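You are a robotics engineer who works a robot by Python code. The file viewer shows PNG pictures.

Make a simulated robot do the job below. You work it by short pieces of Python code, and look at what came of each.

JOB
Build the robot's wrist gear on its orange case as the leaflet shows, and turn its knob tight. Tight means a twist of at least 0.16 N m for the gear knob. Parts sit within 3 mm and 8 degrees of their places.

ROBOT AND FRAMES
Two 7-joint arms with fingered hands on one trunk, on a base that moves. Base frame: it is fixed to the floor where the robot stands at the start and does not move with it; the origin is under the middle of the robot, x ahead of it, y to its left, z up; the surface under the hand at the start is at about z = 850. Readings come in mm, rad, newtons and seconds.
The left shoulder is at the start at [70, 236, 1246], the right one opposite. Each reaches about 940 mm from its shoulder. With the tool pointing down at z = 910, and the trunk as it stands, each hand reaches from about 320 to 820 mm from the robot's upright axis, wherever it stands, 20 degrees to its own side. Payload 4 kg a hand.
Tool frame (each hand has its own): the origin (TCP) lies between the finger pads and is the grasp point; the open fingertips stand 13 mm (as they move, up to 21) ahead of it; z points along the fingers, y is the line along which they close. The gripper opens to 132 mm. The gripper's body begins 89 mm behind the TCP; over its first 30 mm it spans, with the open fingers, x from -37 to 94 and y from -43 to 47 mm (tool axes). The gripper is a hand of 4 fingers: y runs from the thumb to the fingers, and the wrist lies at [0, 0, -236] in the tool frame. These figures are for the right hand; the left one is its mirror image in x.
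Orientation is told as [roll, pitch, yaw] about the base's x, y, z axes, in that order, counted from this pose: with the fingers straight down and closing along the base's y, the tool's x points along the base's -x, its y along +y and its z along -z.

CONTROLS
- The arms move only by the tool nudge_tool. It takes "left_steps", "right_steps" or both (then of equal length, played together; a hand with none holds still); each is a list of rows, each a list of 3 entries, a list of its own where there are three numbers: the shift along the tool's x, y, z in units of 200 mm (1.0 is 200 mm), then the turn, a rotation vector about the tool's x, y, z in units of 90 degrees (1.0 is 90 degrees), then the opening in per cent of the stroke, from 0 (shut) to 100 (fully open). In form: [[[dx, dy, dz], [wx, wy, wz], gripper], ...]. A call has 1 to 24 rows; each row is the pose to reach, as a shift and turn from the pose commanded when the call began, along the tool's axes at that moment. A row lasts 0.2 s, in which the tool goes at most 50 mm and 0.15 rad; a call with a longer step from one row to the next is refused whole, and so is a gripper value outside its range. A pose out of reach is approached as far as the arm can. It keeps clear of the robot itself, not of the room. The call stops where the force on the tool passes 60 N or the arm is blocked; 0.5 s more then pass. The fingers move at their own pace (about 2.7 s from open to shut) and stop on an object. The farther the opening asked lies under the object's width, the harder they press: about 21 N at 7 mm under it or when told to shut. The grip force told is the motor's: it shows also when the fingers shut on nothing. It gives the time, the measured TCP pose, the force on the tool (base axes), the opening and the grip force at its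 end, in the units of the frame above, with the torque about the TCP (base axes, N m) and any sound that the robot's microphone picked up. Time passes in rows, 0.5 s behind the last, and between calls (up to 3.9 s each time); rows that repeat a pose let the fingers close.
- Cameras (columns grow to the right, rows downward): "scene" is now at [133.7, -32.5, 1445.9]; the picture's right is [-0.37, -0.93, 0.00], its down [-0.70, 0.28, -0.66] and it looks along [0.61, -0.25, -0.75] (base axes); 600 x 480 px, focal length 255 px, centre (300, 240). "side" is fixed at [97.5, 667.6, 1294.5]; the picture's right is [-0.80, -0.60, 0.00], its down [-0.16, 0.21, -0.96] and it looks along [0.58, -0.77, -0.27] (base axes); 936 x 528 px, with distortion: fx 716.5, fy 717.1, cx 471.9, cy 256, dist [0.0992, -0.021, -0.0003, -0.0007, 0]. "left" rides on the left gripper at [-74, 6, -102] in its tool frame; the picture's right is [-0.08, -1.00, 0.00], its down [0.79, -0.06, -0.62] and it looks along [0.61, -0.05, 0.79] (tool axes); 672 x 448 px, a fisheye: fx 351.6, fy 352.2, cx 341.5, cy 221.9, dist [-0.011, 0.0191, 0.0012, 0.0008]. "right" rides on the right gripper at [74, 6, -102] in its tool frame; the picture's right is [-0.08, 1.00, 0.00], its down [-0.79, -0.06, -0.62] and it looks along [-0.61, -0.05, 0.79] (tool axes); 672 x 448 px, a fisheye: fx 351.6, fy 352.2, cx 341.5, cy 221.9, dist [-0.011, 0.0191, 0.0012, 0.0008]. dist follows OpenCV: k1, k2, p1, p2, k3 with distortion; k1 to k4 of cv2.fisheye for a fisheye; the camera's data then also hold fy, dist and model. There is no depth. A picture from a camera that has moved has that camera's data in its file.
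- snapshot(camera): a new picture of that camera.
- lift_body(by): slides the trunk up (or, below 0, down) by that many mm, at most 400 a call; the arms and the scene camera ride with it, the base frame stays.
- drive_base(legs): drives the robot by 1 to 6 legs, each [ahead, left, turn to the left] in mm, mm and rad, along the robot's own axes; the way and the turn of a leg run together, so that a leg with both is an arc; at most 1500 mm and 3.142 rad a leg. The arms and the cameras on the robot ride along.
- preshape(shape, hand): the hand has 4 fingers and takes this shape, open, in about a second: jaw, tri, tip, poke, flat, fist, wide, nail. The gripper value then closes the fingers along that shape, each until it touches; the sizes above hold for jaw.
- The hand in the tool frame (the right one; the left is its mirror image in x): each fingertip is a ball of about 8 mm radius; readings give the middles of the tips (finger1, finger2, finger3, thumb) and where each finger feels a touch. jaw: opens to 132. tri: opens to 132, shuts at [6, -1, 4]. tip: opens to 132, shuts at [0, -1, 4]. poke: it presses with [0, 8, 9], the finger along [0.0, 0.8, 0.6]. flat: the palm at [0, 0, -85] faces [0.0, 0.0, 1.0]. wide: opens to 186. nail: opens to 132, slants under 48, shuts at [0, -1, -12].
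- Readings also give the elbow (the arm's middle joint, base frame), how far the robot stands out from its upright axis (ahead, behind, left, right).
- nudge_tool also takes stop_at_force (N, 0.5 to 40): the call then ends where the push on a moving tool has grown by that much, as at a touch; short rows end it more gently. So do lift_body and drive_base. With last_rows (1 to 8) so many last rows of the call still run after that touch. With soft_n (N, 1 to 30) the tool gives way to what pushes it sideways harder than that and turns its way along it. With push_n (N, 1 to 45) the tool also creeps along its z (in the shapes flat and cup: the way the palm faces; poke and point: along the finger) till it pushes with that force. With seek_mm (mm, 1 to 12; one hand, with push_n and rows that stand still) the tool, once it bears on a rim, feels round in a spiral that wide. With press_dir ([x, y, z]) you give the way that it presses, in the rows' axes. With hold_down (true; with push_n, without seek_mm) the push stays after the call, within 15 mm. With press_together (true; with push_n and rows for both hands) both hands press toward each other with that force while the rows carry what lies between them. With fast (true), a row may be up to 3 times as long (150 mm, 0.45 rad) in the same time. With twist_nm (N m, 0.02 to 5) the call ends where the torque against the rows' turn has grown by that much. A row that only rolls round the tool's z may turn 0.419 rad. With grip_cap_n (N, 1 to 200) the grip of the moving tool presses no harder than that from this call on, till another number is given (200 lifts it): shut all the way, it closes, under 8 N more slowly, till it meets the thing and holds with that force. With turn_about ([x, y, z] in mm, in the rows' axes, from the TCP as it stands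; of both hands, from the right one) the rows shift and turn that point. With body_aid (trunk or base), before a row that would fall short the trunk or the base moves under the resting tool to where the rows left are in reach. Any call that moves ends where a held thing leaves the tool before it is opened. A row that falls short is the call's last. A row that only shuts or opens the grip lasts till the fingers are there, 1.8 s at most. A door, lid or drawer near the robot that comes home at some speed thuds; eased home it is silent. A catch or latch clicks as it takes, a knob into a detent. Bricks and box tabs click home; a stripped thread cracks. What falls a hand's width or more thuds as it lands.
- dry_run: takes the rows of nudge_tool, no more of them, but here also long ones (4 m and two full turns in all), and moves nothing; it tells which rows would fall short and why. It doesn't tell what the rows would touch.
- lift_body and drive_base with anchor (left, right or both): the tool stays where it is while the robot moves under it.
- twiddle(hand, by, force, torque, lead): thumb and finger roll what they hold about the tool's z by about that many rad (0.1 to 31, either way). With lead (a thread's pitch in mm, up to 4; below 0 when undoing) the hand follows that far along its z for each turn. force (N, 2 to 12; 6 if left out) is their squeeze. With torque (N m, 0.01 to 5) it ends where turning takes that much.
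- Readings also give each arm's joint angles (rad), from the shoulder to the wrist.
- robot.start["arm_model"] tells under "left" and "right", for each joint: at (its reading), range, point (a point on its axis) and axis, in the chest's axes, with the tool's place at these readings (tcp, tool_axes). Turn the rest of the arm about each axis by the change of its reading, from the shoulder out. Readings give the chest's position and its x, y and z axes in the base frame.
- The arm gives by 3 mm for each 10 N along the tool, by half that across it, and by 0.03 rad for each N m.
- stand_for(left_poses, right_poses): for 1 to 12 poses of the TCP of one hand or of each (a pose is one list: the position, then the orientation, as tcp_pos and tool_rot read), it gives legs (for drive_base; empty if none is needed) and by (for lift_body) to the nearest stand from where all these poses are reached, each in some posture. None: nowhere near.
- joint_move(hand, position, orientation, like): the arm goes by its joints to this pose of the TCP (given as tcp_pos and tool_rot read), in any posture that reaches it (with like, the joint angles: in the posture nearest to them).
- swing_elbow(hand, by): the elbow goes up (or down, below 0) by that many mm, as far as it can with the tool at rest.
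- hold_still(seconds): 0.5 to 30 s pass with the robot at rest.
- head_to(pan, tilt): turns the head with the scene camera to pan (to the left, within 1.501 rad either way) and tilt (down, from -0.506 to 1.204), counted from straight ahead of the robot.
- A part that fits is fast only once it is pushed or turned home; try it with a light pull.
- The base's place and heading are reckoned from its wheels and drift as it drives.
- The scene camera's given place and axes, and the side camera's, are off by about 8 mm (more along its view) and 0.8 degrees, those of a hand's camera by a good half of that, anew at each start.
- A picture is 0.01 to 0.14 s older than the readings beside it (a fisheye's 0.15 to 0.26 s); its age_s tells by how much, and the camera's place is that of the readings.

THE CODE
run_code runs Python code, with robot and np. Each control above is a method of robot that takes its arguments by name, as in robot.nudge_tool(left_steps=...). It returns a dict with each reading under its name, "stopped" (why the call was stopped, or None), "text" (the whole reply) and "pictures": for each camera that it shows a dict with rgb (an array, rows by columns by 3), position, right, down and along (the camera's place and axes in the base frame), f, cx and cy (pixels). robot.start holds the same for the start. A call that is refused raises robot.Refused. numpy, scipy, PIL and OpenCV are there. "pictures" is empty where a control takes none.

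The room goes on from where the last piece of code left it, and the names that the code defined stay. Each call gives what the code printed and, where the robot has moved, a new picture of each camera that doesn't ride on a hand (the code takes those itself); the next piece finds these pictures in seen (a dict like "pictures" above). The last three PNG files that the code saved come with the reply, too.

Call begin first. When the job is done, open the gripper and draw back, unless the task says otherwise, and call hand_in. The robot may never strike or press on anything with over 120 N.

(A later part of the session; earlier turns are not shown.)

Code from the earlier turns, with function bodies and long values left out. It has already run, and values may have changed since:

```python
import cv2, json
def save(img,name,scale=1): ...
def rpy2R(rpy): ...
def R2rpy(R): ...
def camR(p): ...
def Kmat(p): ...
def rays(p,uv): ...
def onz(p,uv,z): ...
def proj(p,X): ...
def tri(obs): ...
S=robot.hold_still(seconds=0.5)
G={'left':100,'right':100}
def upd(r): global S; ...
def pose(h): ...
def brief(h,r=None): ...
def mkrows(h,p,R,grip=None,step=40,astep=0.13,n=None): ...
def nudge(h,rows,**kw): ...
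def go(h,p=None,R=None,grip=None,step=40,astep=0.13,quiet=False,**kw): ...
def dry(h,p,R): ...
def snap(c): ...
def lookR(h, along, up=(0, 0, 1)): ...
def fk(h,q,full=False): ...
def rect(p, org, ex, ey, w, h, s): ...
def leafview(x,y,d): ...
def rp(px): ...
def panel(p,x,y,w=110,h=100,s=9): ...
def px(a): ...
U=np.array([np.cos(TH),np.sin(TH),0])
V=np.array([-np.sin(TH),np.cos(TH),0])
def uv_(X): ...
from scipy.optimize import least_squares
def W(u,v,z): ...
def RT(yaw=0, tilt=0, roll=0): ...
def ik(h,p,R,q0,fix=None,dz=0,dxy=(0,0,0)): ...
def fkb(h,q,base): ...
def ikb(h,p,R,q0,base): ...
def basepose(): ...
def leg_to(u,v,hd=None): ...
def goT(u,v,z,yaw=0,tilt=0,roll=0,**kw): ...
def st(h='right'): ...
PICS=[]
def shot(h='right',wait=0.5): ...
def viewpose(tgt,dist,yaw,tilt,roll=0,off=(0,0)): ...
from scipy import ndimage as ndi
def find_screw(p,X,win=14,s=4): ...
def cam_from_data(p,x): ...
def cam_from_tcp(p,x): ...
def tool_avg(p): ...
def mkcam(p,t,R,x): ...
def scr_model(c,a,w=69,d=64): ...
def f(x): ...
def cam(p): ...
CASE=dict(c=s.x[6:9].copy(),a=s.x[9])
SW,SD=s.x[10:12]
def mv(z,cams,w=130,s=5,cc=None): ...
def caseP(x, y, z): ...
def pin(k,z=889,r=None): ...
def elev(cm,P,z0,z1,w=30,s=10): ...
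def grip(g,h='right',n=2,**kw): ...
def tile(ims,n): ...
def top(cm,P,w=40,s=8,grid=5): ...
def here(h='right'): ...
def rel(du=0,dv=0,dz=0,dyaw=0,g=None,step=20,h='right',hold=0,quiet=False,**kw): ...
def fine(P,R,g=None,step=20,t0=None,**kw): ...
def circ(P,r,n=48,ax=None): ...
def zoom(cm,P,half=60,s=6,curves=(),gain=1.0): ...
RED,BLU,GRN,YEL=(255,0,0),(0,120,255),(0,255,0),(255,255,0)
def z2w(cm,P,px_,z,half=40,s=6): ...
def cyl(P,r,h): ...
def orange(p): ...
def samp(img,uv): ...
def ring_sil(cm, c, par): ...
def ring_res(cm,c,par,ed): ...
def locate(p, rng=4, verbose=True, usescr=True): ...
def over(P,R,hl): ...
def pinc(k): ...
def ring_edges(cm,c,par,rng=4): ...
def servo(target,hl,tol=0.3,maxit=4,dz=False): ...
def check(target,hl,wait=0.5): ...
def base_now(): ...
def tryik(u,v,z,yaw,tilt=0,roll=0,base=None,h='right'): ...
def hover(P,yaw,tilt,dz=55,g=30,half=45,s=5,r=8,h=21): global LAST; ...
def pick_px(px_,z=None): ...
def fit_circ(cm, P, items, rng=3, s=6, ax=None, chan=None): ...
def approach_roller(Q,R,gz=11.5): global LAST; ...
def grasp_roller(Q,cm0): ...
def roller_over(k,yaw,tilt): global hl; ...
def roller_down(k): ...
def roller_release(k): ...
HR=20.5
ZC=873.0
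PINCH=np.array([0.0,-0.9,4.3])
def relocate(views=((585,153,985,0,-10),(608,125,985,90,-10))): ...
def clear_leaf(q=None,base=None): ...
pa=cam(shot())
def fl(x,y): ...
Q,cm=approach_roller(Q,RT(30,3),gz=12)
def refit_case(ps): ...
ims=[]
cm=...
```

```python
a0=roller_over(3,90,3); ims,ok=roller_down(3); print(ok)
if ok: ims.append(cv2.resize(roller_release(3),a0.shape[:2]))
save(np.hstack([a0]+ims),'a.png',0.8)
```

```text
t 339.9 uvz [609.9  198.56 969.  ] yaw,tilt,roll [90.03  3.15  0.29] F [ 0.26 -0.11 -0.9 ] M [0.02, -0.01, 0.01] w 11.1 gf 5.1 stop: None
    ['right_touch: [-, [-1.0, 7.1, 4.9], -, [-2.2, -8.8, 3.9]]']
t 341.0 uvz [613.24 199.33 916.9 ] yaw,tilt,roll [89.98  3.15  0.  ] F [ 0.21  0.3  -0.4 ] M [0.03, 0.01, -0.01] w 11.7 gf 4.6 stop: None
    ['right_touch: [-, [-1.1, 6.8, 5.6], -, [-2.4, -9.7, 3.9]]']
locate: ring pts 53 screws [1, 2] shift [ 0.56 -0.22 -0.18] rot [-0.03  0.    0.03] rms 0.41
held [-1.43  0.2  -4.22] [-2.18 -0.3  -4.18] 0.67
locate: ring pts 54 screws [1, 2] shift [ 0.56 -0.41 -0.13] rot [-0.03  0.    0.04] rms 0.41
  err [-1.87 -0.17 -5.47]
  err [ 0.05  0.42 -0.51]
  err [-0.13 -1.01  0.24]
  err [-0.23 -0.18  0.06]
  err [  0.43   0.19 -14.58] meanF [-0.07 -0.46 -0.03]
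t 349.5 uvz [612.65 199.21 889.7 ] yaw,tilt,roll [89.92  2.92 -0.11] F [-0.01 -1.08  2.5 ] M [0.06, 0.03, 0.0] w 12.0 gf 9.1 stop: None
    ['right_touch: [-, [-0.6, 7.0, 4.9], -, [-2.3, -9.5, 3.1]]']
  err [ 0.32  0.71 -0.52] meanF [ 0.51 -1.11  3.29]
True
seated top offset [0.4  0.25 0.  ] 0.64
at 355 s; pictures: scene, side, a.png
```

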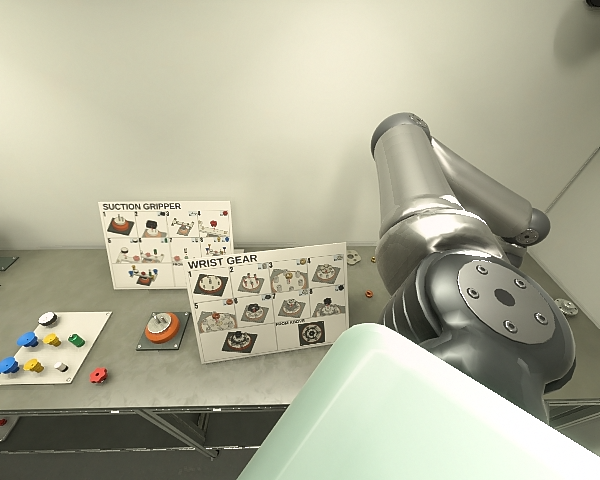

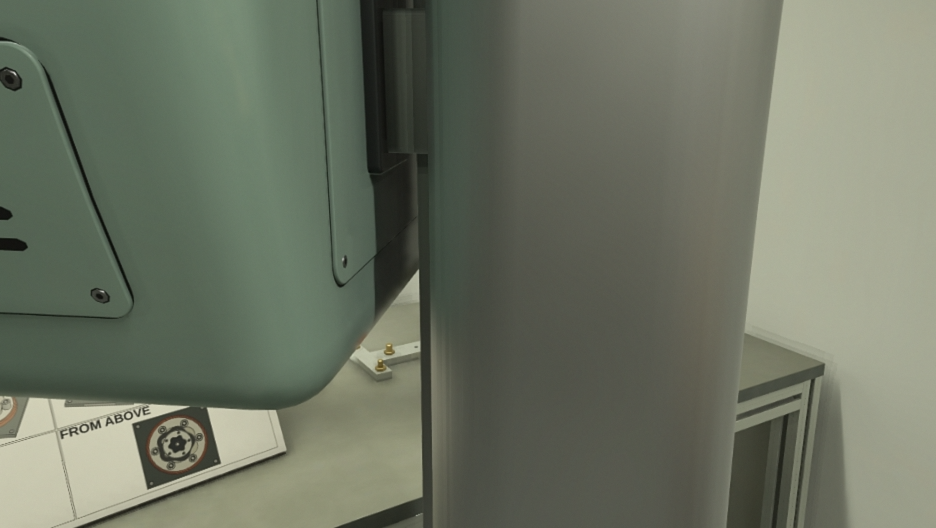

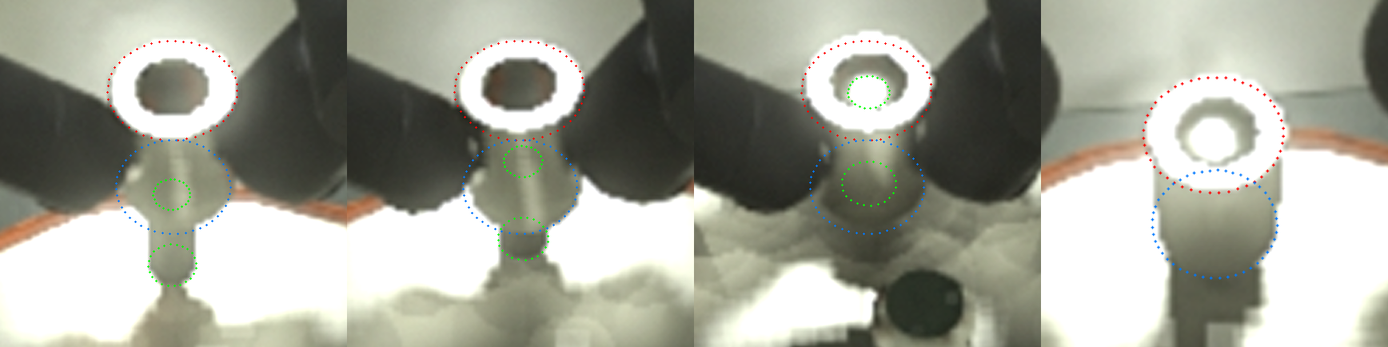

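```python
ZC=873.6; ZP=893.3
goT(760,230,985,45,0,grip=40)
PB=W(919.2,308.8,859.2); BV=[]
for yaw,tilt,d,z in [(0,0,-15,905),(60,-10,0,905),(110,0,-20,905),(60,-22,10,895)]:
    R_=RT(yaw,tilt); f_=RT(yaw)@[-1,0,0]; t=PB+f_*d; t[2]=z
    if tilt<-15: t=t+W(-12,0,0)
    qq,e=ikb('right',t,R_,np.array(S['right_joint angles']),base_now()); pts=fkb('right',qq,base_now())[2]; print(round(e,1),'wrist',uv_(pts[4]).round(),uv_(pts[5]).round(),clear_leaf(qq,base_now()))
```

```text
t 356.6 uvz [759.19 228.16 986.4 ] yaw,tilt,roll [45.    0.11  0.11] F [-0.33  0.3  -0.8 ] M [0.01, -0.02, 0.05] w 51.3 gf 0.1 stop: None
0.0 wrist [ 886.  298. 1217.] [ 904.  309. 1141.] [240. 181. 201. 200. 174. 191.]
0.0 wrist [ 921.  332. 1213.] [ 940.  344. 1138.] [218. 164. 201. 200. 233. 179.]
0.0 wrist [ 910.  276. 1217.] [ 926.  290. 1141.] [221. 187. 229. 228. 253. 235.]
0.0 wrist [ 943.  374. 1189.] [ 957.  394. 1114.] [191. 134. 189. 190. 226. 174.]
at 357 s; pictures: scene, side
```

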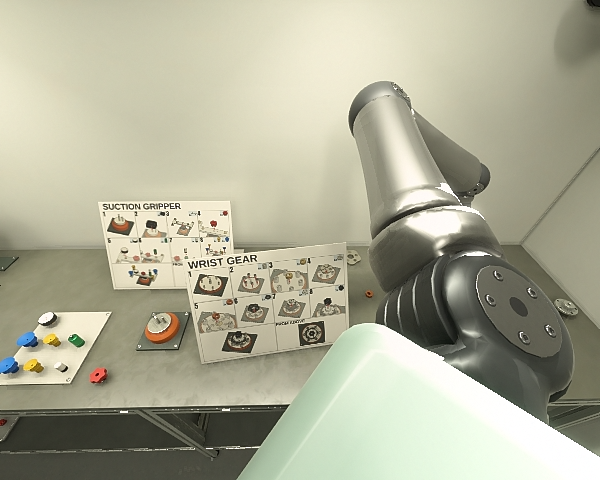

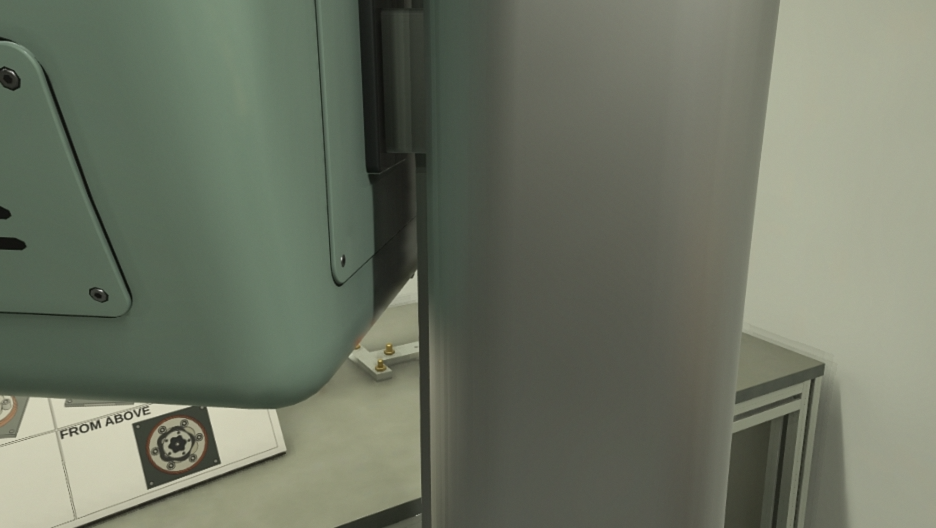

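```python
BV=[]
goT(860,300,930,10,0)
for u,v,z,yaw,tilt in [(895,312,900,-10,5),(905,300,895,30,0),(925,309,915,5,-4)]:
    goT(u,v,z,yaw,tilt); BV.append(cam(shot()))
CAMO=[(0,0,11,1)]
for z in (857,858,859,860,861):
    print(z,[uv_(fit_circ(cm,[PB[0],PB[1],z],[(0,0,10.8,1)],4,chan=lambda im:(im[...,0]-im[...,2])/100)[0])[:2] for cm in BV])
save(np.hstack([top(cm,PB,36,13) for cm in BV]),'a.png')
```

```text
t 358.6 uvz [860.11 303.35 927.1 ] yaw,tilt,roll [ 9.93 -0.   -0.06] F [-0.06 -0.13  0.7 ] M [-0.02, 0.0, -0.02] w 51.3 gf 0.0 stop: None
t 359.6 uvz [894.89 308.06 901.4 ] yaw,tilt,roll [-10.12   4.98   0.  ] F [-0.53  0.54 -0.9 ] M [-0.05, -0.01, 0.01] w 51.3 gf 0.2 stop: None
t 361.7 uvz [905.66 300.04 894.9 ] yaw,tilt,roll [30.22 -0.46 -0.17] F [-0.48  0.13 -0.4 ] M [0.01, -0.01, -0.02] w 51.3 gf 0.1 stop: None
t 363.3 uvz [923.53 308.44 914.9 ] yaw,tilt,roll [ 4.84 -3.9   0.29] F [-1.06 -0.31 -0.1 ] M [0.05, 0.01, -0.05] w 51.3 gf 0.0 stop: None
857 [array([921.8, 305.9]), array([922.05, 307.45]), array([920.2 , 306.85])]
858 [array([920.6, 306.1]), array([921.35, 307.2 ]), array([919.7 , 306.85])]
859 [array([920. , 306.3]), array([920.8, 307. ]), array([919.4, 306.9])]
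860 [array([919.2, 306.5]), array([920.2, 306.8]), array([918.95, 306.95])]
861 [array([918.45, 306.7 ]), array([919.35, 306.55]), array([918.55, 307.  ])]
at 364 s; pictures: scene, side, a.png
```

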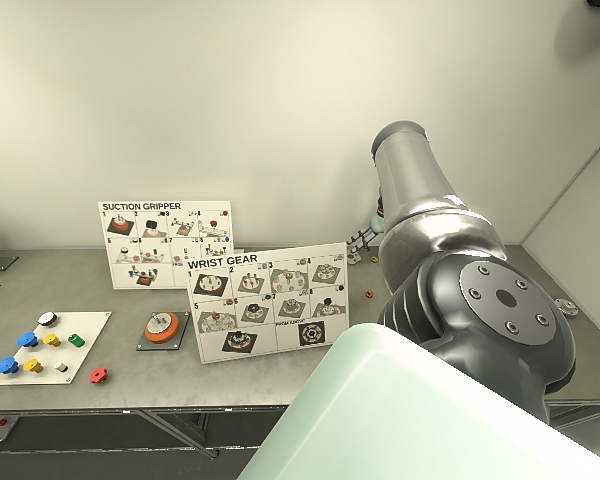

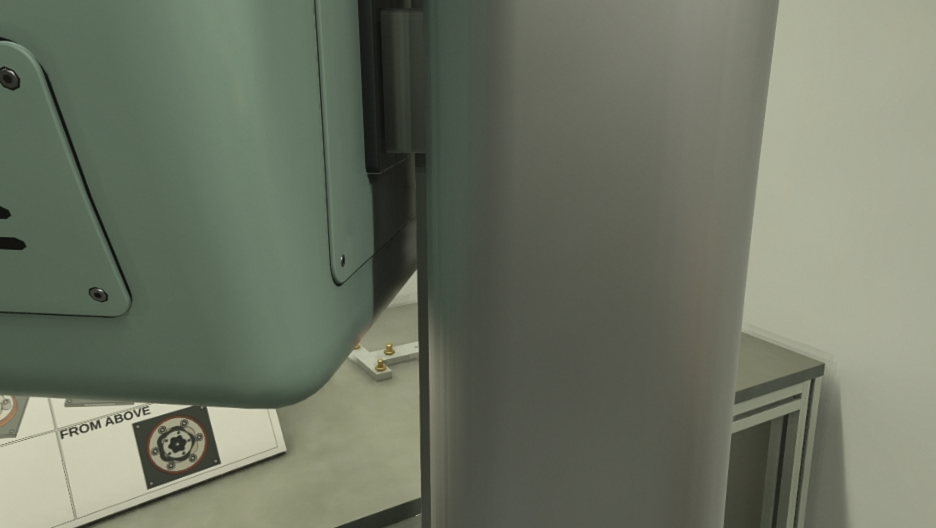

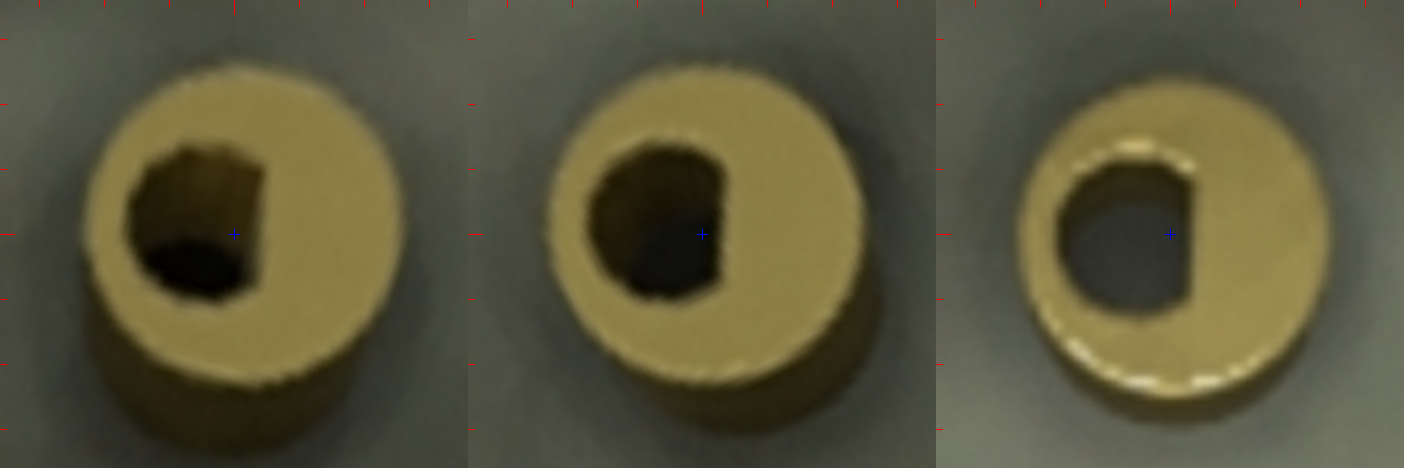

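```python
def cam_model(sign=1,Ro=12.0,rh=6.15,fl_=4.3,ecc=3.0):
    # origin: hole axis; +x: toward the flat; cam centre at sign*ecc. Returns points, normals pointing out of the metal
    a=np.linspace(0,2*np.pi,60,endpoint=False); o=np.c_[np.cos(a),np.sin(a)]
    a0=np.arccos(fl_/rh); b=np.linspace(a0+0.15,2*np.pi-a0-0.15,36); h=np.c_[np.cos(b),np.sin(b)]
    y=np.linspace(-1,1,24)*(np.sqrt(rh**2-fl_**2)-0.9)
    return np.r_[o*Ro+[sign*ecc,0],h*rh,np.c_[np.full(24,fl_),y]],np.r_[o,-h,np.tile([-1,0],(24,1))]
def place2(model,P,ang,ax=None):
    # ang: table yaw of the model's +x (deg)
    e1,e2=(U,V) if ax is None else ax; c_,s_=np.cos(np.radians(ang)),np.sin(np.radians(ang)); ex=e1*c_+e2*s_; ey=e2*c_-e1*s_
    return np.array(P)+model[0][:,:1]*ex+model[0][:,1:]*ey, model[1][:,:1]*ex+model[1][:,1:]*ey
def edge_meas(cm,X,N,img,rng,sgn=-1,thr=0.03):
    ts=np.arange(-rng-0.6,rng+0.61,0.1); uv=proj(cm,(X[:,None]+ts[None,:,None]*N[:,None]).reshape(-1,3)).reshape(len(X),len(ts),2)
    v=ndi.map_coordinates(img,[uv[...,1],uv[...,0]],order=3,mode='nearest'); g=ndi.gaussian_filter1d(v,2.0,axis=1,order=1)*10
    g=np.abs(g) if sgn==0 else g*sgn; g=g[:,6:-6]; j=g.argmax(1); w=g.max(1); ok=(w>thr)&(j>0)&(j<g.shape[1]-1)
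    return ts[6:-6][j],w,ok
def fit_model(cm,model,P,ang,chan,rngs=(2.5,1.2,0.7),sgn=-1,thr=0.03,ax=None,scale=False,mask=None):
    e1,e2=(U,V) if ax is None else ax; img=chan(cm['rgb'].astype(np.float32)); P=np.array(P,float); k=1.0
    for rng in rngs:
        X,N=place2((model[0]*k,model[1]),P,ang,ax); t,w,ok=edge_meas(cm,X,N,img,rng,sgn,thr)
        if mask is not None: ok&=mask(cm,X,N)
        d=X-P; rot=np.cross(np.cross(e1,e2),d); A=np.c_[N@e1,N@e2,(rot*N).sum(1)]
        if scale: A=np.c_[A,(d*N).sum(1)]
        wt=ok*1.0
        for it in range(6):
            x=np.linalg.lstsq(A*wt[:,None],t*wt,rcond=None)[0]; r=t-A@x; wt=ok/np.sqrt(1+(r/0.2)**2)
        P=P+x[0]*e1+x[1]*e2; ang+=np.degrees(x[2]); k*=(1+x[3]) if scale else 1
    return P,ang,dict(n=int((ok&(abs(r)<0.35)).sum()),of=len(ok),rms=round(float(np.sqrt(np.median(r[ok]**2))),2),k=round(float(k),3))
CH_R=lambda im:np.log(im[...,0]+15)
MB=cam_model(1)
for z in (858.4,859.4):
  for cm in BV:
    P_,a_,inf=fit_model(cm,MB,W(920.3,311,z),-93,CH_R,scale=True); print(uv_(P_),round(a_,1),inf)
ims=[]
for cm in BV:
    P_,a_,inf=fit_model(cm,MB,W(920.3,311,858.8),-93,CH_R); ims.append(zoom(cm,P_,42,5,[(place2(MB,P_,a_)[0],RED),(place2(MB,P_-[0,0,8.3],a_)[0][:60],BLU)],1.4))
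save(np.hstack(ims),'a.png')
```

```text
[920.23 311.02 858.4 ] -87.5 {'n': 89, 'of': 120, 'rms': 0.13, 'k': 1.025}
[920.68 311.81 858.4 ] -97.0 {'n': 77, 'of': 120, 'rms': 0.22, 'k': 1.02}
[919.17 311.49 858.4 ] -90.7 {'n': 119, 'of': 120, 'rms': 0.11, 'k': 1.003}
[919.47 311.14 859.4 ] -87.3 {'n': 90, 'of': 120, 'rms': 0.11, 'k': 1.018}
[920.14 311.5  859.4 ] -97.5 {'n': 81, 'of': 120, 'rms': 0.21, 'k': 1.013}
[918.78 311.47 859.4 ] -90.3 {'n': 119, 'of': 120, 'rms': 0.1, 'k': 0.997}
at 364 s; pictures: a.png
```

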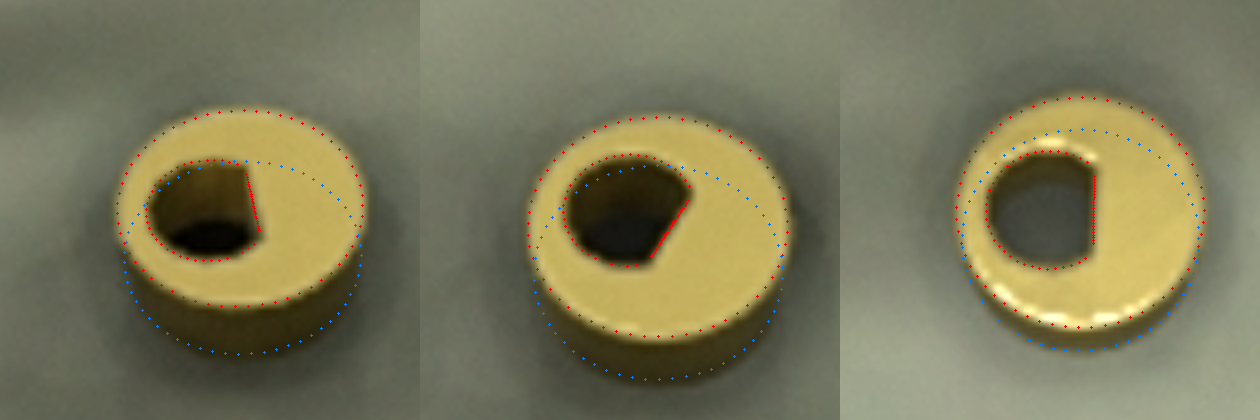

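```python
def flat_angle(cm,P,ang,chan,fl_=4.3,half=3.0,ax=None):
    y=np.linspace(-half,half,31); m=(np.c_[np.full(31,fl_),y],np.tile([-1,0],(31,1))); X,N=place2(m,P,ang,ax)
    t,w,ok=edge_meas(cm,X,N,chan(cm['rgb'].astype(np.float32)),1.2); k=np.polyfit(y[ok],t[ok],1); return ang+np.degrees(np.arctan(k[0]))
print([round(flat_angle(cm,fit_model(cm,MB,W(920.3,311,858.8),-93,CH_R)[0],-92,CH_R),1) for cm in BV])
def dirv(a): return U*np.cos(np.radians(a))+V*np.sin(np.radians(a))
PH=W(919.3,311.4,858.9); AB=-92.5; R_=RT(27.5)
grip(31)
fine(np.r_[(PH+3*dirv(AB)-R_@PINCH)[:2],880],R_)
cm=cam(shot()); PH,a_,inf=fit_model(cm,MB,PH,AB,CH_R); print(uv_(PH),a_,inf)
fine(np.r_[(PH+3*dirv(AB)-R_@PINCH)[:2],867],R_,t0=(cm['t'],cm['R']),step=5,stop_at_force=4)
cm=cam(shot()); PH,a_,inf=fit_model(cm,MB,PH,AB,CH_R); e=uv_(PH+3*dirv(AB)-cm['t']-cm['R']@PINCH); print(uv_(PH),a_,inf,'err',e)
save(np.hstack([zoom(cm,PH,90,2.5,[(place2(MB,PH,AB)[0],RED)],1.4),cv2.resize(cm['rgb'][::-1,::-1],(675,450))]),'a.png')
```

```text
[np.float64(-94.2), np.float64(-94.5), np.float64(-90.0)]
t 366.7 uvz [918.34 310.16 882.1 ] yaw,tilt,roll [27.58  0.06 -0.34] F [-0.15  0.37 -0.8 ] M [0.0, 0.01, 0.01] w 40.7 gf 0.1 stop: None
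[919.02 312.03 858.9 ] -92.51088598022167 {'n': 108, 'of': 120, 'rms': 0.21, 'k': 1.0}
t 368.2 uvz [919.25 310.84 866.9 ] yaw,tilt,roll [27.52  0.06  0.23] F [-0.86 -0.55  0.3 ] M [0.0, 0.01, 0.02] w 40.7 gf 0.1 stop: None
[919.71 311.95 858.9 ] -94.24205869219246 {'n': 104, 'of': 120, 'rms': 0.2, 'k': 1.0} err [ 0.04 -0.35 -3.38]
at 369 s; pictures: scene, side, a.png
```

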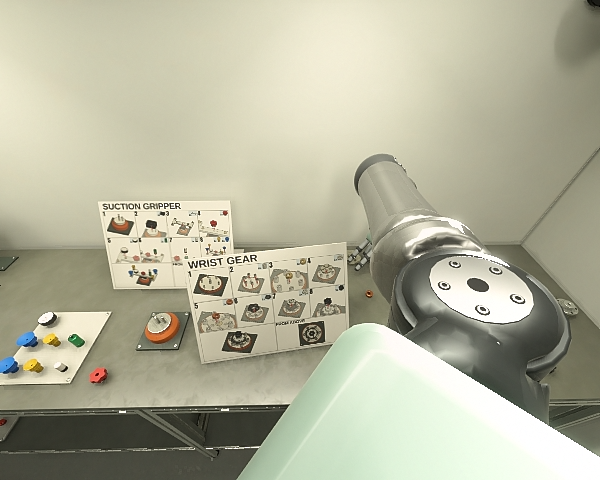

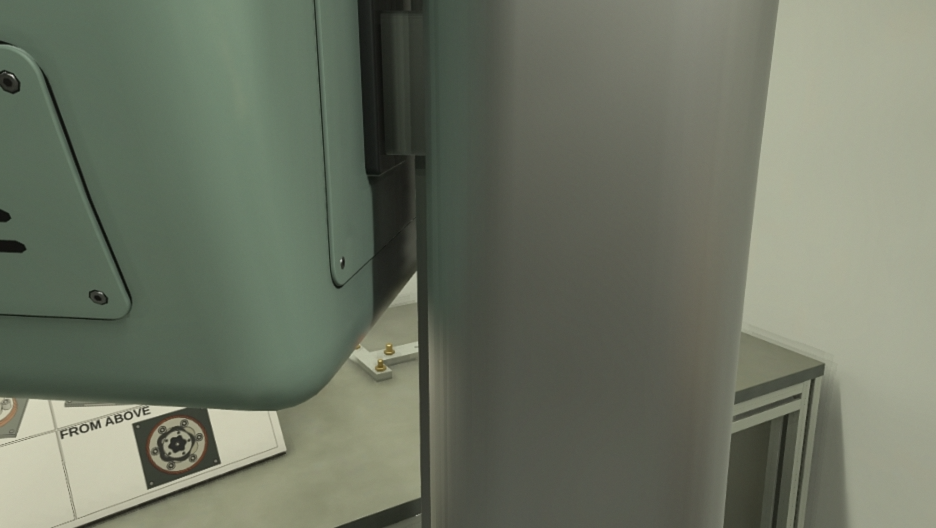

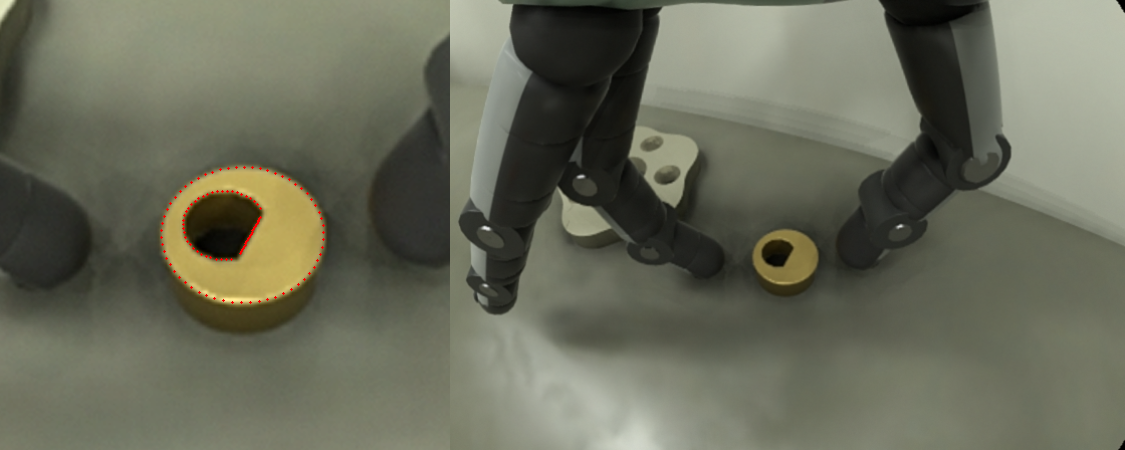

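```python
rel(dz=-6,step=1,stop_at_force=2.5)
cm0=cam(shot()); print(uv_(cm0['t']),S['right_mean force'])
grip(12,grip_cap_n=10); st(); print(S['right_fingertips'])
cm1=cam(shot()); P1,a1_,inf=fit_model(cm1,MB,PH,AB,CH_R); print(uv_(cm1['t']),uv_(P1),a1_,inf,S['right_mean force'])
hl=cm1['R'].T@(P1-cm1['t'])
rel(dz=15,step=3)
cm2=cam(shot()); P2,a2_,inf=fit_model(cm2,MB,cm2['t']+cm2['R']@hl,AB,CH_R); print(hl,cm2['R'].T@(P2-cm2['t']),a2_,inf)
def camov(P,a,M=None): M=M or MB; return [(place2(M,P,a)[0],RED),(place2(M,np.array(P)-[0,0,8.5],a)[0][:60],BLU)]
save(np.hstack([zoom(cm1,P1,60,4,camov(P1,a1_),1.4),zoom(cm2,P2,60,4,camov(P2,a2_),1.4)]),'a.png')
```

```text
t 370.1 uvz [919.1 309.6 863.7] yaw,tilt,roll [27.64  0.06  0.23] F [-0.04 -0.45  0.6 ] M [0.04, 0.01, -0.01] w 40.9 gf 0.0 stop: stopped in row 4 (right hand): the force on the tool changed by as much as was asked; the commanded pose now lies on the row's line, as far along as the tool got
    ['right_touch: [-, [-0.1, 28.4, 13.7], -, [0.6, -32.4, 13.6]]', "stopped in row 4 (right hand): the force on the tool changed by as much as was asked; the commanded pose now lies on the row's line, as far along as the tool got"]
[919.07 309.45 864.16] [-0.12, 0.07, 1.65]
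t 372.2 uvz [918.02 309.61 864.5 ] yaw,tilt,roll [27.64  0.17  0.34] F [0.57 1.3  1.6 ] M [0.2, -0.01, 0.02] w 23.4 gf 10.0 stop: None
    ['right_touch: [-, [-0.5, 11.7, 5.6], [-22.8, 87.1, 5.5], [-0.2, -11.4, 5.0]]']
[[22.8, 82.3, 2.2], [0.3, 17.4, 4.2], [-22.9, 87.5, -1.0], [-0.6, -19.8, 2.8]]
[917.73 310.72 864.94] [918.44 314.11 858.9 ] -96.82520136281136 {'n': 86, 'of': 120, 'rms': 0.22, 'k': 1.0} [0.06, 1.28, 2.38]
t 374.2 uvz [917.97 308.62 879.4 ] yaw,tilt,roll [27.41 -0.06  0.23] F [ 0.39  0.37 -0.7 ] M [-0.04, 0.0, -0.01] w 16.5 gf 5.0 stop: None
    ['right_touch: [-, [-0.5, 12.1, 13.3], -, [-0.1, -8.7, 5.5]]']
[-2.17  2.62  6.08] [-1.6   3.35  6.08] -117.47794348272271 {'n': 36, 'of': 120, 'rms': 0.25, 'k': 1.0}
at 375 s; pictures: scene, side, a.png
```

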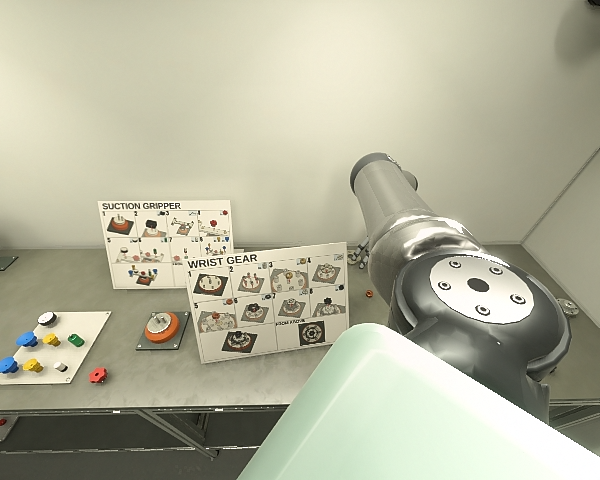

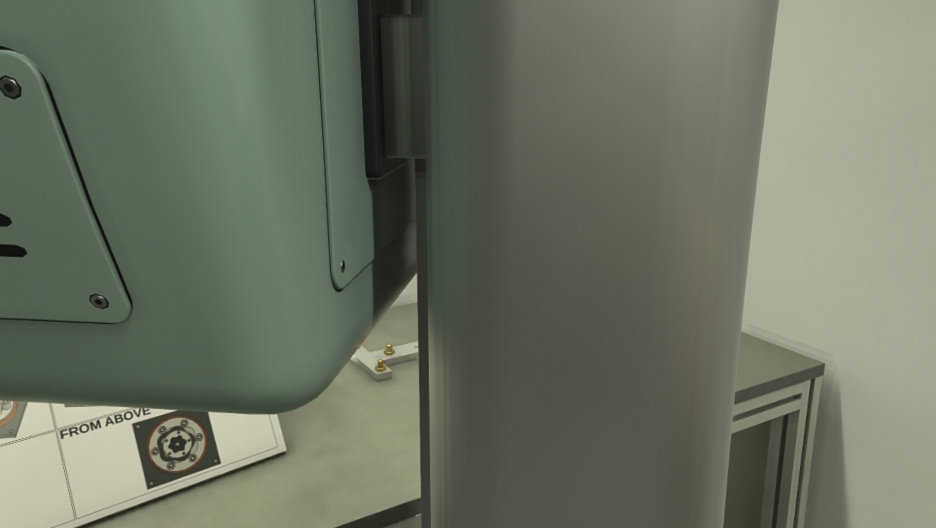

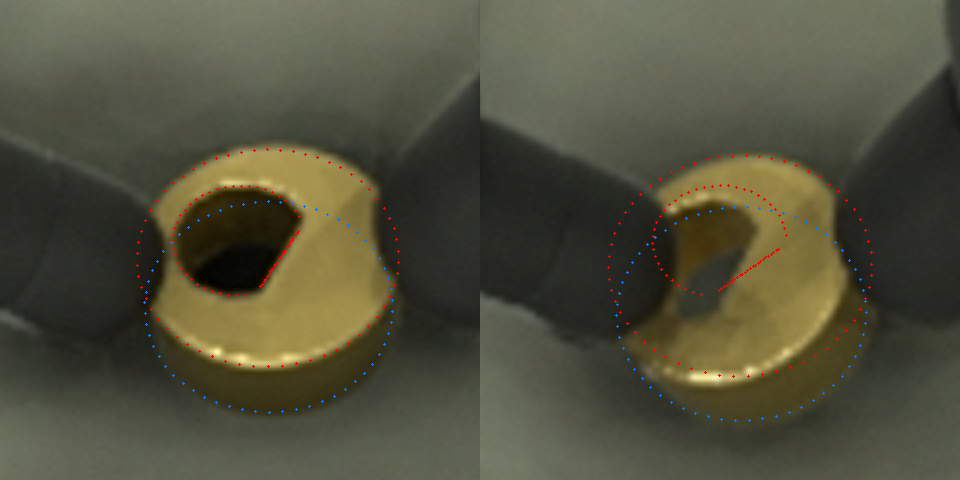

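```python
rel(dz=-13,step=1.5,stop_at_force=2.5)
grip(28,grip_cap_n=6); st()
rel(dz=25,step=8,quiet=True)
cm=cam(shot()); P1,a1_,inf=fit_model(cm,MB,PH,AB,CH_R); print(uv_(P1),a1_,inf)
save(np.hstack([zoom(cm,PH,60,3.75,camov(P1,a1_),1.4),cv2.resize(cm['rgb'][::-1,::-1],(675,450))]),'a.png')
```

```text
t 376.7 uvz [919.49 310.51 870.7 ] yaw,tilt,roll [27.41 -0.06  0.23] F [-0.36 -0.46 -0.5 ] M [0.0, 0.01, -0.03] w 16.9 gf 2.0 stop: stopped in row 8 (right hand): the force on the tool changed by as much as was asked; the commanded pose now lies on the row's line, as far along as the tool got
    ['right_touch: [-, [-0.4, 13.1, 13.2], -, [-0.4, -8.7, 6.2]]', "stopped in row 8 (right hand): the force on the tool changed by as much as was asked; the commanded pose now lies on the row's line, as far along as the tool got"]
t 378.5 uvz [919.42 310.69 870.9 ] yaw,tilt,roll [27.41 -0.06  0.23] F [0.06 0.67 0.  ] M [0.02, 0.01, 0.02] w 35.3 gf 0.0 stop: None
[919.99 313.69 858.9 ] -95.13867572270492 {'n': 102, 'of': 120, 'rms': 0.21, 'k': 1.0}
at 381 s; pictures: scene, side, a.png
```

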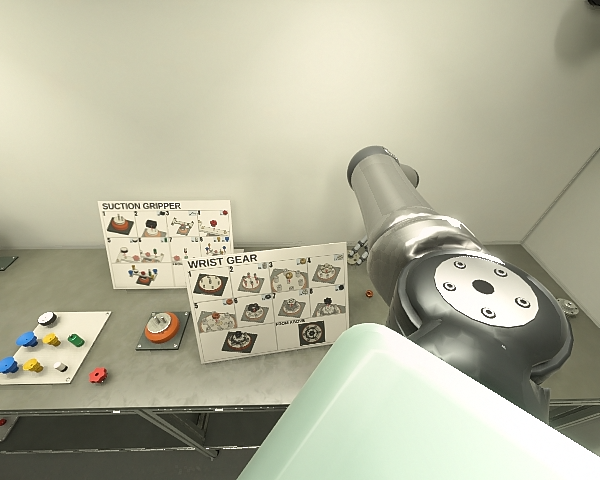

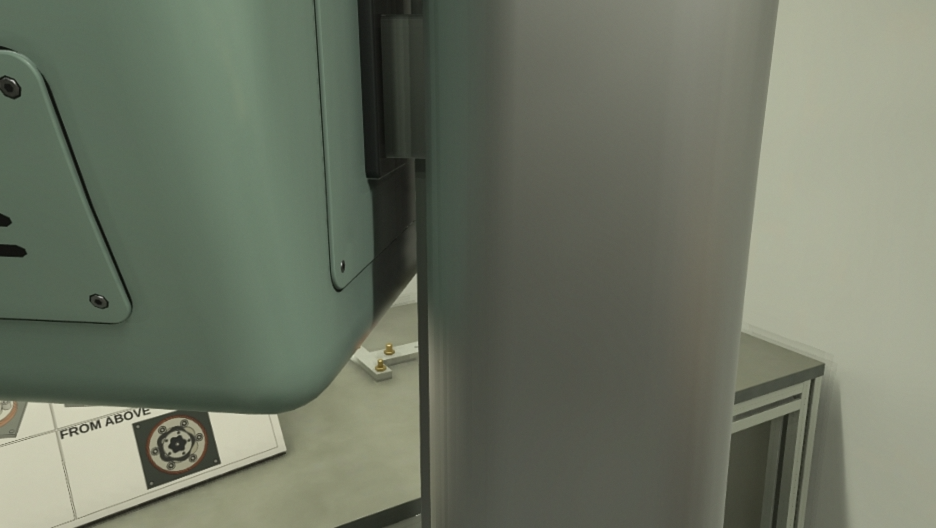

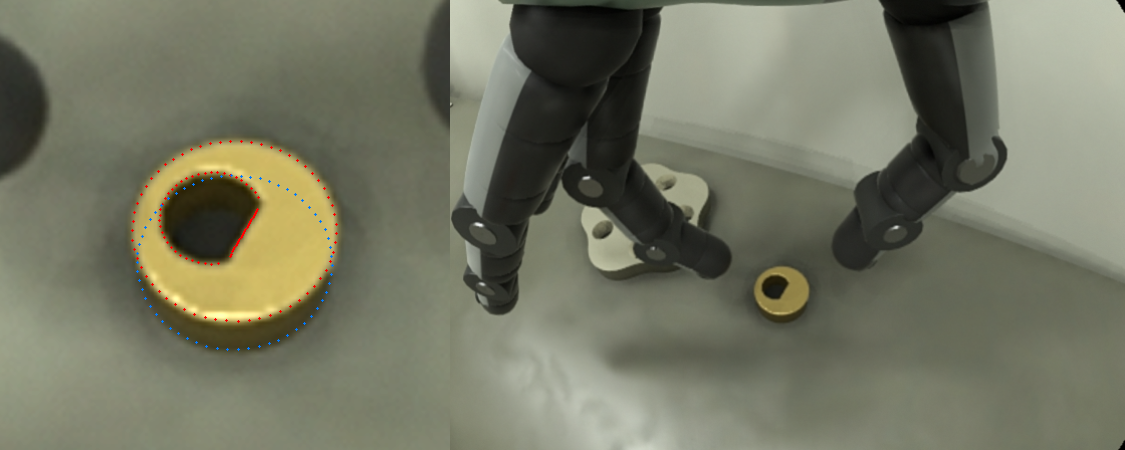

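```python
PH,AB=P1,-94
print('bracket',[uv_(onz(pa,fl(*a),858)).round() for a in [(318,246),(349,256),(230,402),(268,420)]])
goT(850,280,950,20,0)
upd(robot.preshape(shape='nail',hand='right')); G['right']=100
ims=[]
def tool_plane(cm,px_):
    d=cm['R'].T@rays(cm,px_)[0]; o=cm['R'].T@(cm['position']-cm['t']); return o-d*o[0]/d[0]
for g,cap in ((26,5),(0,5)):
    grip(g,grip_cap_n=cap); cm=cam(shot()); print(g,S['right_width'],S['right_gripper_force'],S['right_fingertips'])
    t=rect(cm,cm['t']+cm['R']@[0,10,-40],cm['R'][:,1],cm['R'][:,2],200,120,4).copy()
    for y in range(-80,111,10): cv2.line(t,(int((y+90)*4),470),(int((y+90)*4),480 if y else 440),RED,1)
    for z in range(-90,20,10): cv2.line(t,(0,int((z+100)*4)),(10 if z else 800,int((z+100)*4)),RED,1)
    ims.append(np.clip(t*1.6,0,255).astype(np.uint8))
grip(26)
save(np.hstack(ims),'a.png')
```

```text
bracket [array([839., 291., 858.]), array([841., 268., 858.]), array([718., 288., 858.]), array([720., 263., 858.])]
t 382.0 uvz [849.51 280.51 950.  ] yaw,tilt,roll [20.42  0.06  0.11] F [ 0.35 -0.62  0.2 ] M [0.0, -0.04, -0.02] w 35.3 gf 0.0 stop: None
26 34.8 0.0 [[23.6, 100.8, -11.6], [-0.1, 25.0, -11.1], [-22.5, 95.1, -5.8], [-0.1, -27.2, -12.1]]
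0 0.0 5.0 [[22.9, 91.5, -3.4], [-0.5, 3.7, -10.6], [-23.2, 89.4, -1.1], [0.1, -9.3, -13.3]]
at 391 s; pictures: scene, side, a.png
```

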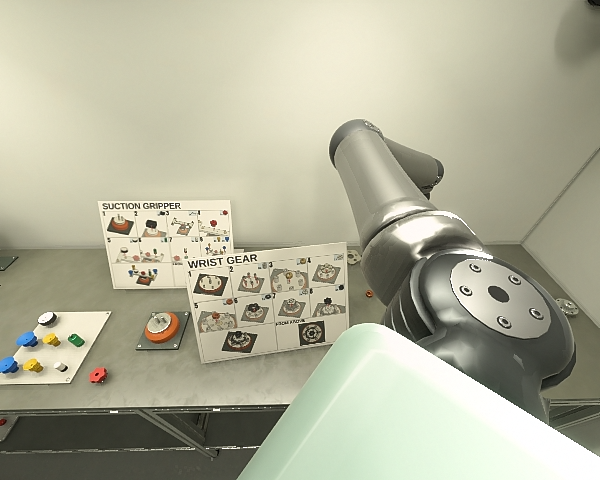

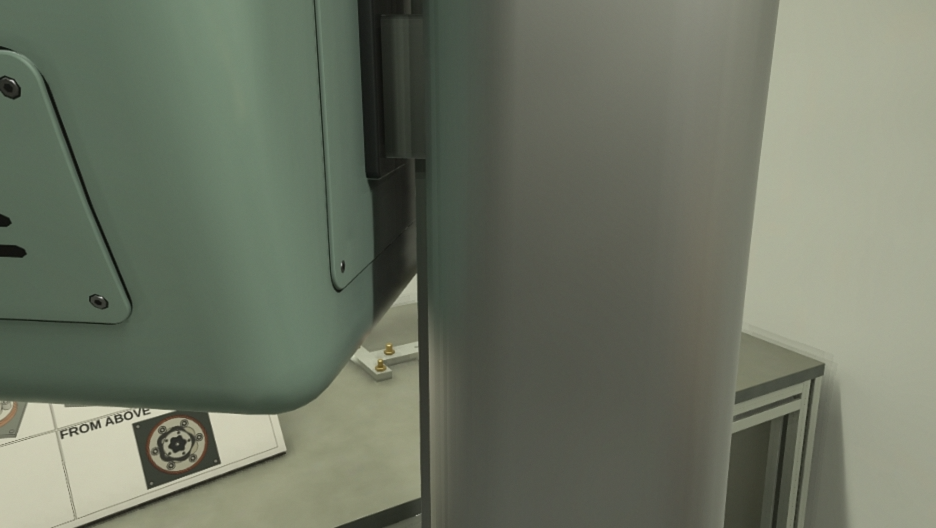

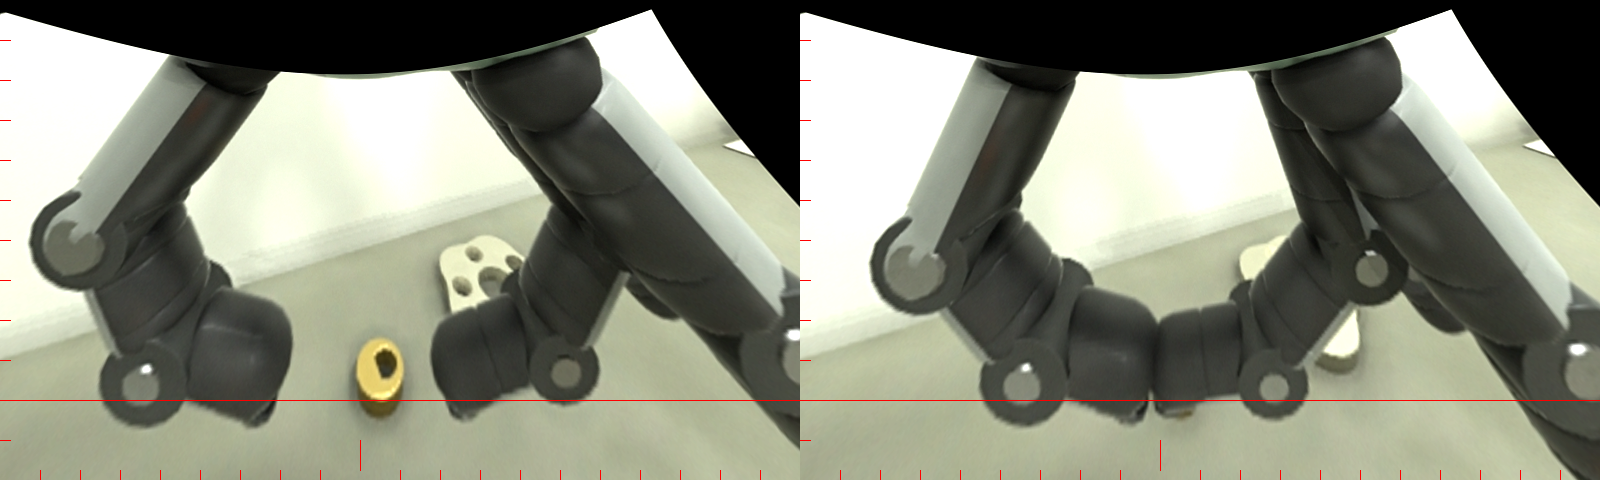

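```python
R_=RT(45); PN=np.array([0,-1.0,0])
grip(27)
go('right',np.r_[(PH+3*dirv(AB)-R_@PN)[:2],890],R_,quiet=True)
def align_cam(PH,AB,R_,z,M=None,sign=1,chan=None):
    M=M or MB; chan=chan or CH_R
    cm=cam(shot()); PH,a_,inf=fit_model(cm,M,PH,AB,chan); print(uv_(PH),round(a_,1),inf)
    fine(np.r_[(PH+3*sign*dirv(AB)-R_@PN)[:2],z],R_,t0=(cm['t'],cm['R']),step=5,stop_at_force=4)
    cm=cam(shot()); PH,a_,inf=fit_model(cm,M,PH,AB,chan); e=uv_(PH+3*sign*dirv(AB)-cm['t']-cm['R']@PN); print(uv_(PH),round(a_,1),inf,'err',e)
    if np.hypot(e[0],e[1])>0.7: rel(e[0],e[1],0,quiet=True)
    return PH
PH=align_cam(PH,AB,R_,862)
rel(dz=-18,step=1.5,stop_at_force=3)
cm=cam(shot()); print(uv_(cm['t']),S['right_mean force'],S['right_fingertips']); st()
save(np.hstack([zoom(cm,PH,90,2.5,[(place2(MB,PH,AB)[0],RED)],1.4),cv2.resize(cm['rgb'][::-1,::-1],(675,450))]),'a.png')
```

```text
[919.88 313.87 858.9 ] -96.9 {'n': 91, 'of': 120, 'rms': 0.24, 'k': 1.0}
t 395.1 uvz [919.3  311.83 862.8 ] yaw,tilt,roll [44.83 -0.4   0.11] F [ 0.61 -0.19 -0.1 ] M [0.02, 0.0, 0.0] w 35.4 gf 0.0 stop: None
[919.52 314.07 858.9 ] -95.6 {'n': 111, 'of': 120, 'rms': 0.2, 'k': 1.0} err [-0.46 -0.03 -3.98]
t 398.7 uvz [920.38 312.9  845.9 ] yaw,tilt,roll [44.83 -0.4   0.11] F [0.21 0.83 2.  ] M [-0.02, 0.05, 0.02] w 35.6 gf 0.0 stop: stopped in row 12 (right hand): the force on the tool changed by as much as was asked; the commanded pose now lies on the row's line, as far along as the tool got
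    ['right_touch: [-, [-2.0, 21.1, -3.0], -, -]', "stopped in row 12 (right hand): the force on the tool changed by as much as was asked; the commanded pose now lies on the row's line, as far along as the tool got"]
[919.78 311.07 846.5 ] [0.03, 0.19, 1.72] [[22.6, 103.0, -11.8], [-0.3, 24.6, -11.1], [-23.0, 102.9, -11.4], [0.2, -27.8, -13.0]]
t 399.2 uvz [919.33 311.73 846.1 ] yaw,tilt,roll [44.83 -0.4   0.11] F [-0.04  0.09  1.7 ] M [0.04, 0.03, -0.01] w 35.6 gf 0.0 stop: None
    ['right_touch: [-, [-2.1, 21.1, -3.4], -, -]']
at 399 s; pictures: scene, side, a.png
```

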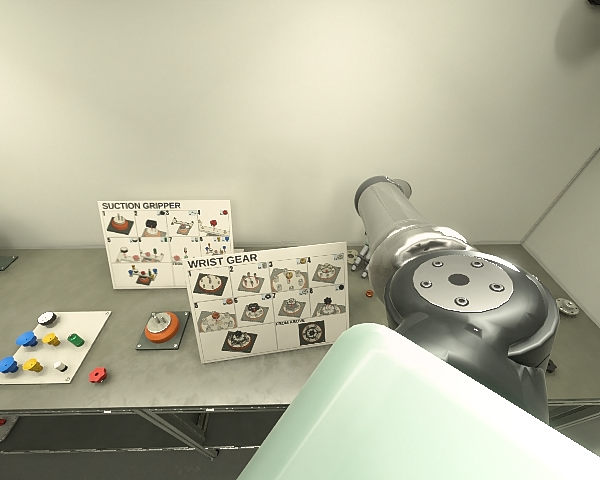

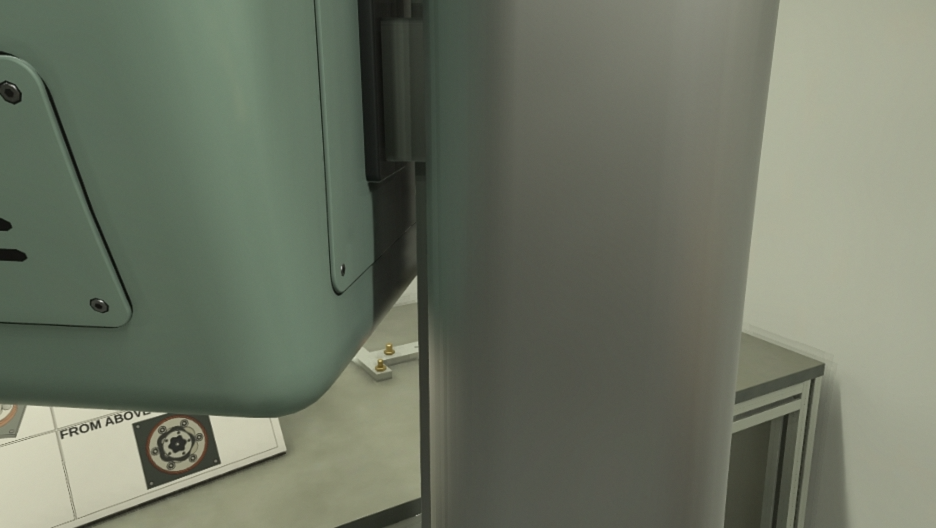

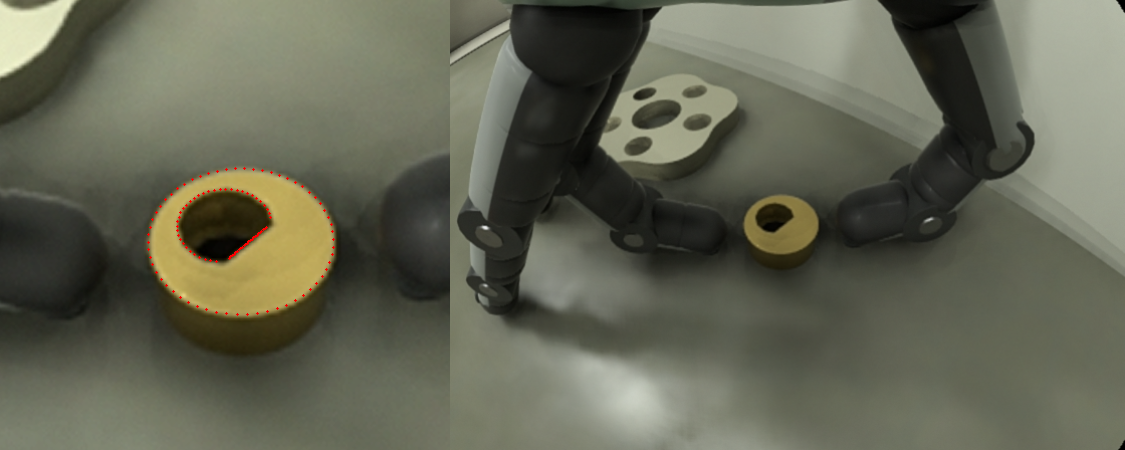

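```python
grip(0,n=3,grip_cap_n=5,push_n=3); st(); print(S['right_fingertips'])
cm1=cam(shot()); P1,a1_,inf=fit_model(cm1,MB,PH,AB,CH_R); print(uv_(cm1['t']),uv_(P1),a1_,inf,S['right_mean force'])
save(np.hstack([zoom(cm1,P1,75,3,camov(P1,a1_),1.4),cv2.resize(cm1['rgb'][::-1,::-1],(675,450))]),'a.png')
```

```text
t 401.0 uvz [917.21 313.59 847.  ] yaw,tilt,roll [44.83 -0.23  0.86] F [-1.53  1.44  3.8 ] M [0.38, 0.17, -0.02] w 20.0 gf 5.3 stop: None
    ['right_touch: [[23.3, 96.8, -1.5], [-0.3, 10.5, -12.1], [-23.5, 96.9, -1.1], [0.4, -13.4, -12.4]]']
[[23.2, 96.5, -6.5], [0.8, 15.6, -12.2], [-23.1, 97.2, -6.8], [0.4, -22.0, -13.2]]
[917.98 313.92 847.47] [920.44 316.29 858.9 ] -100.06642866925729 {'n': 84, 'of': 120, 'rms': 0.12, 'k': 1.0} [-1.03, 1.66, 3.92]
at 402 s; pictures: scene, side, a.png
```

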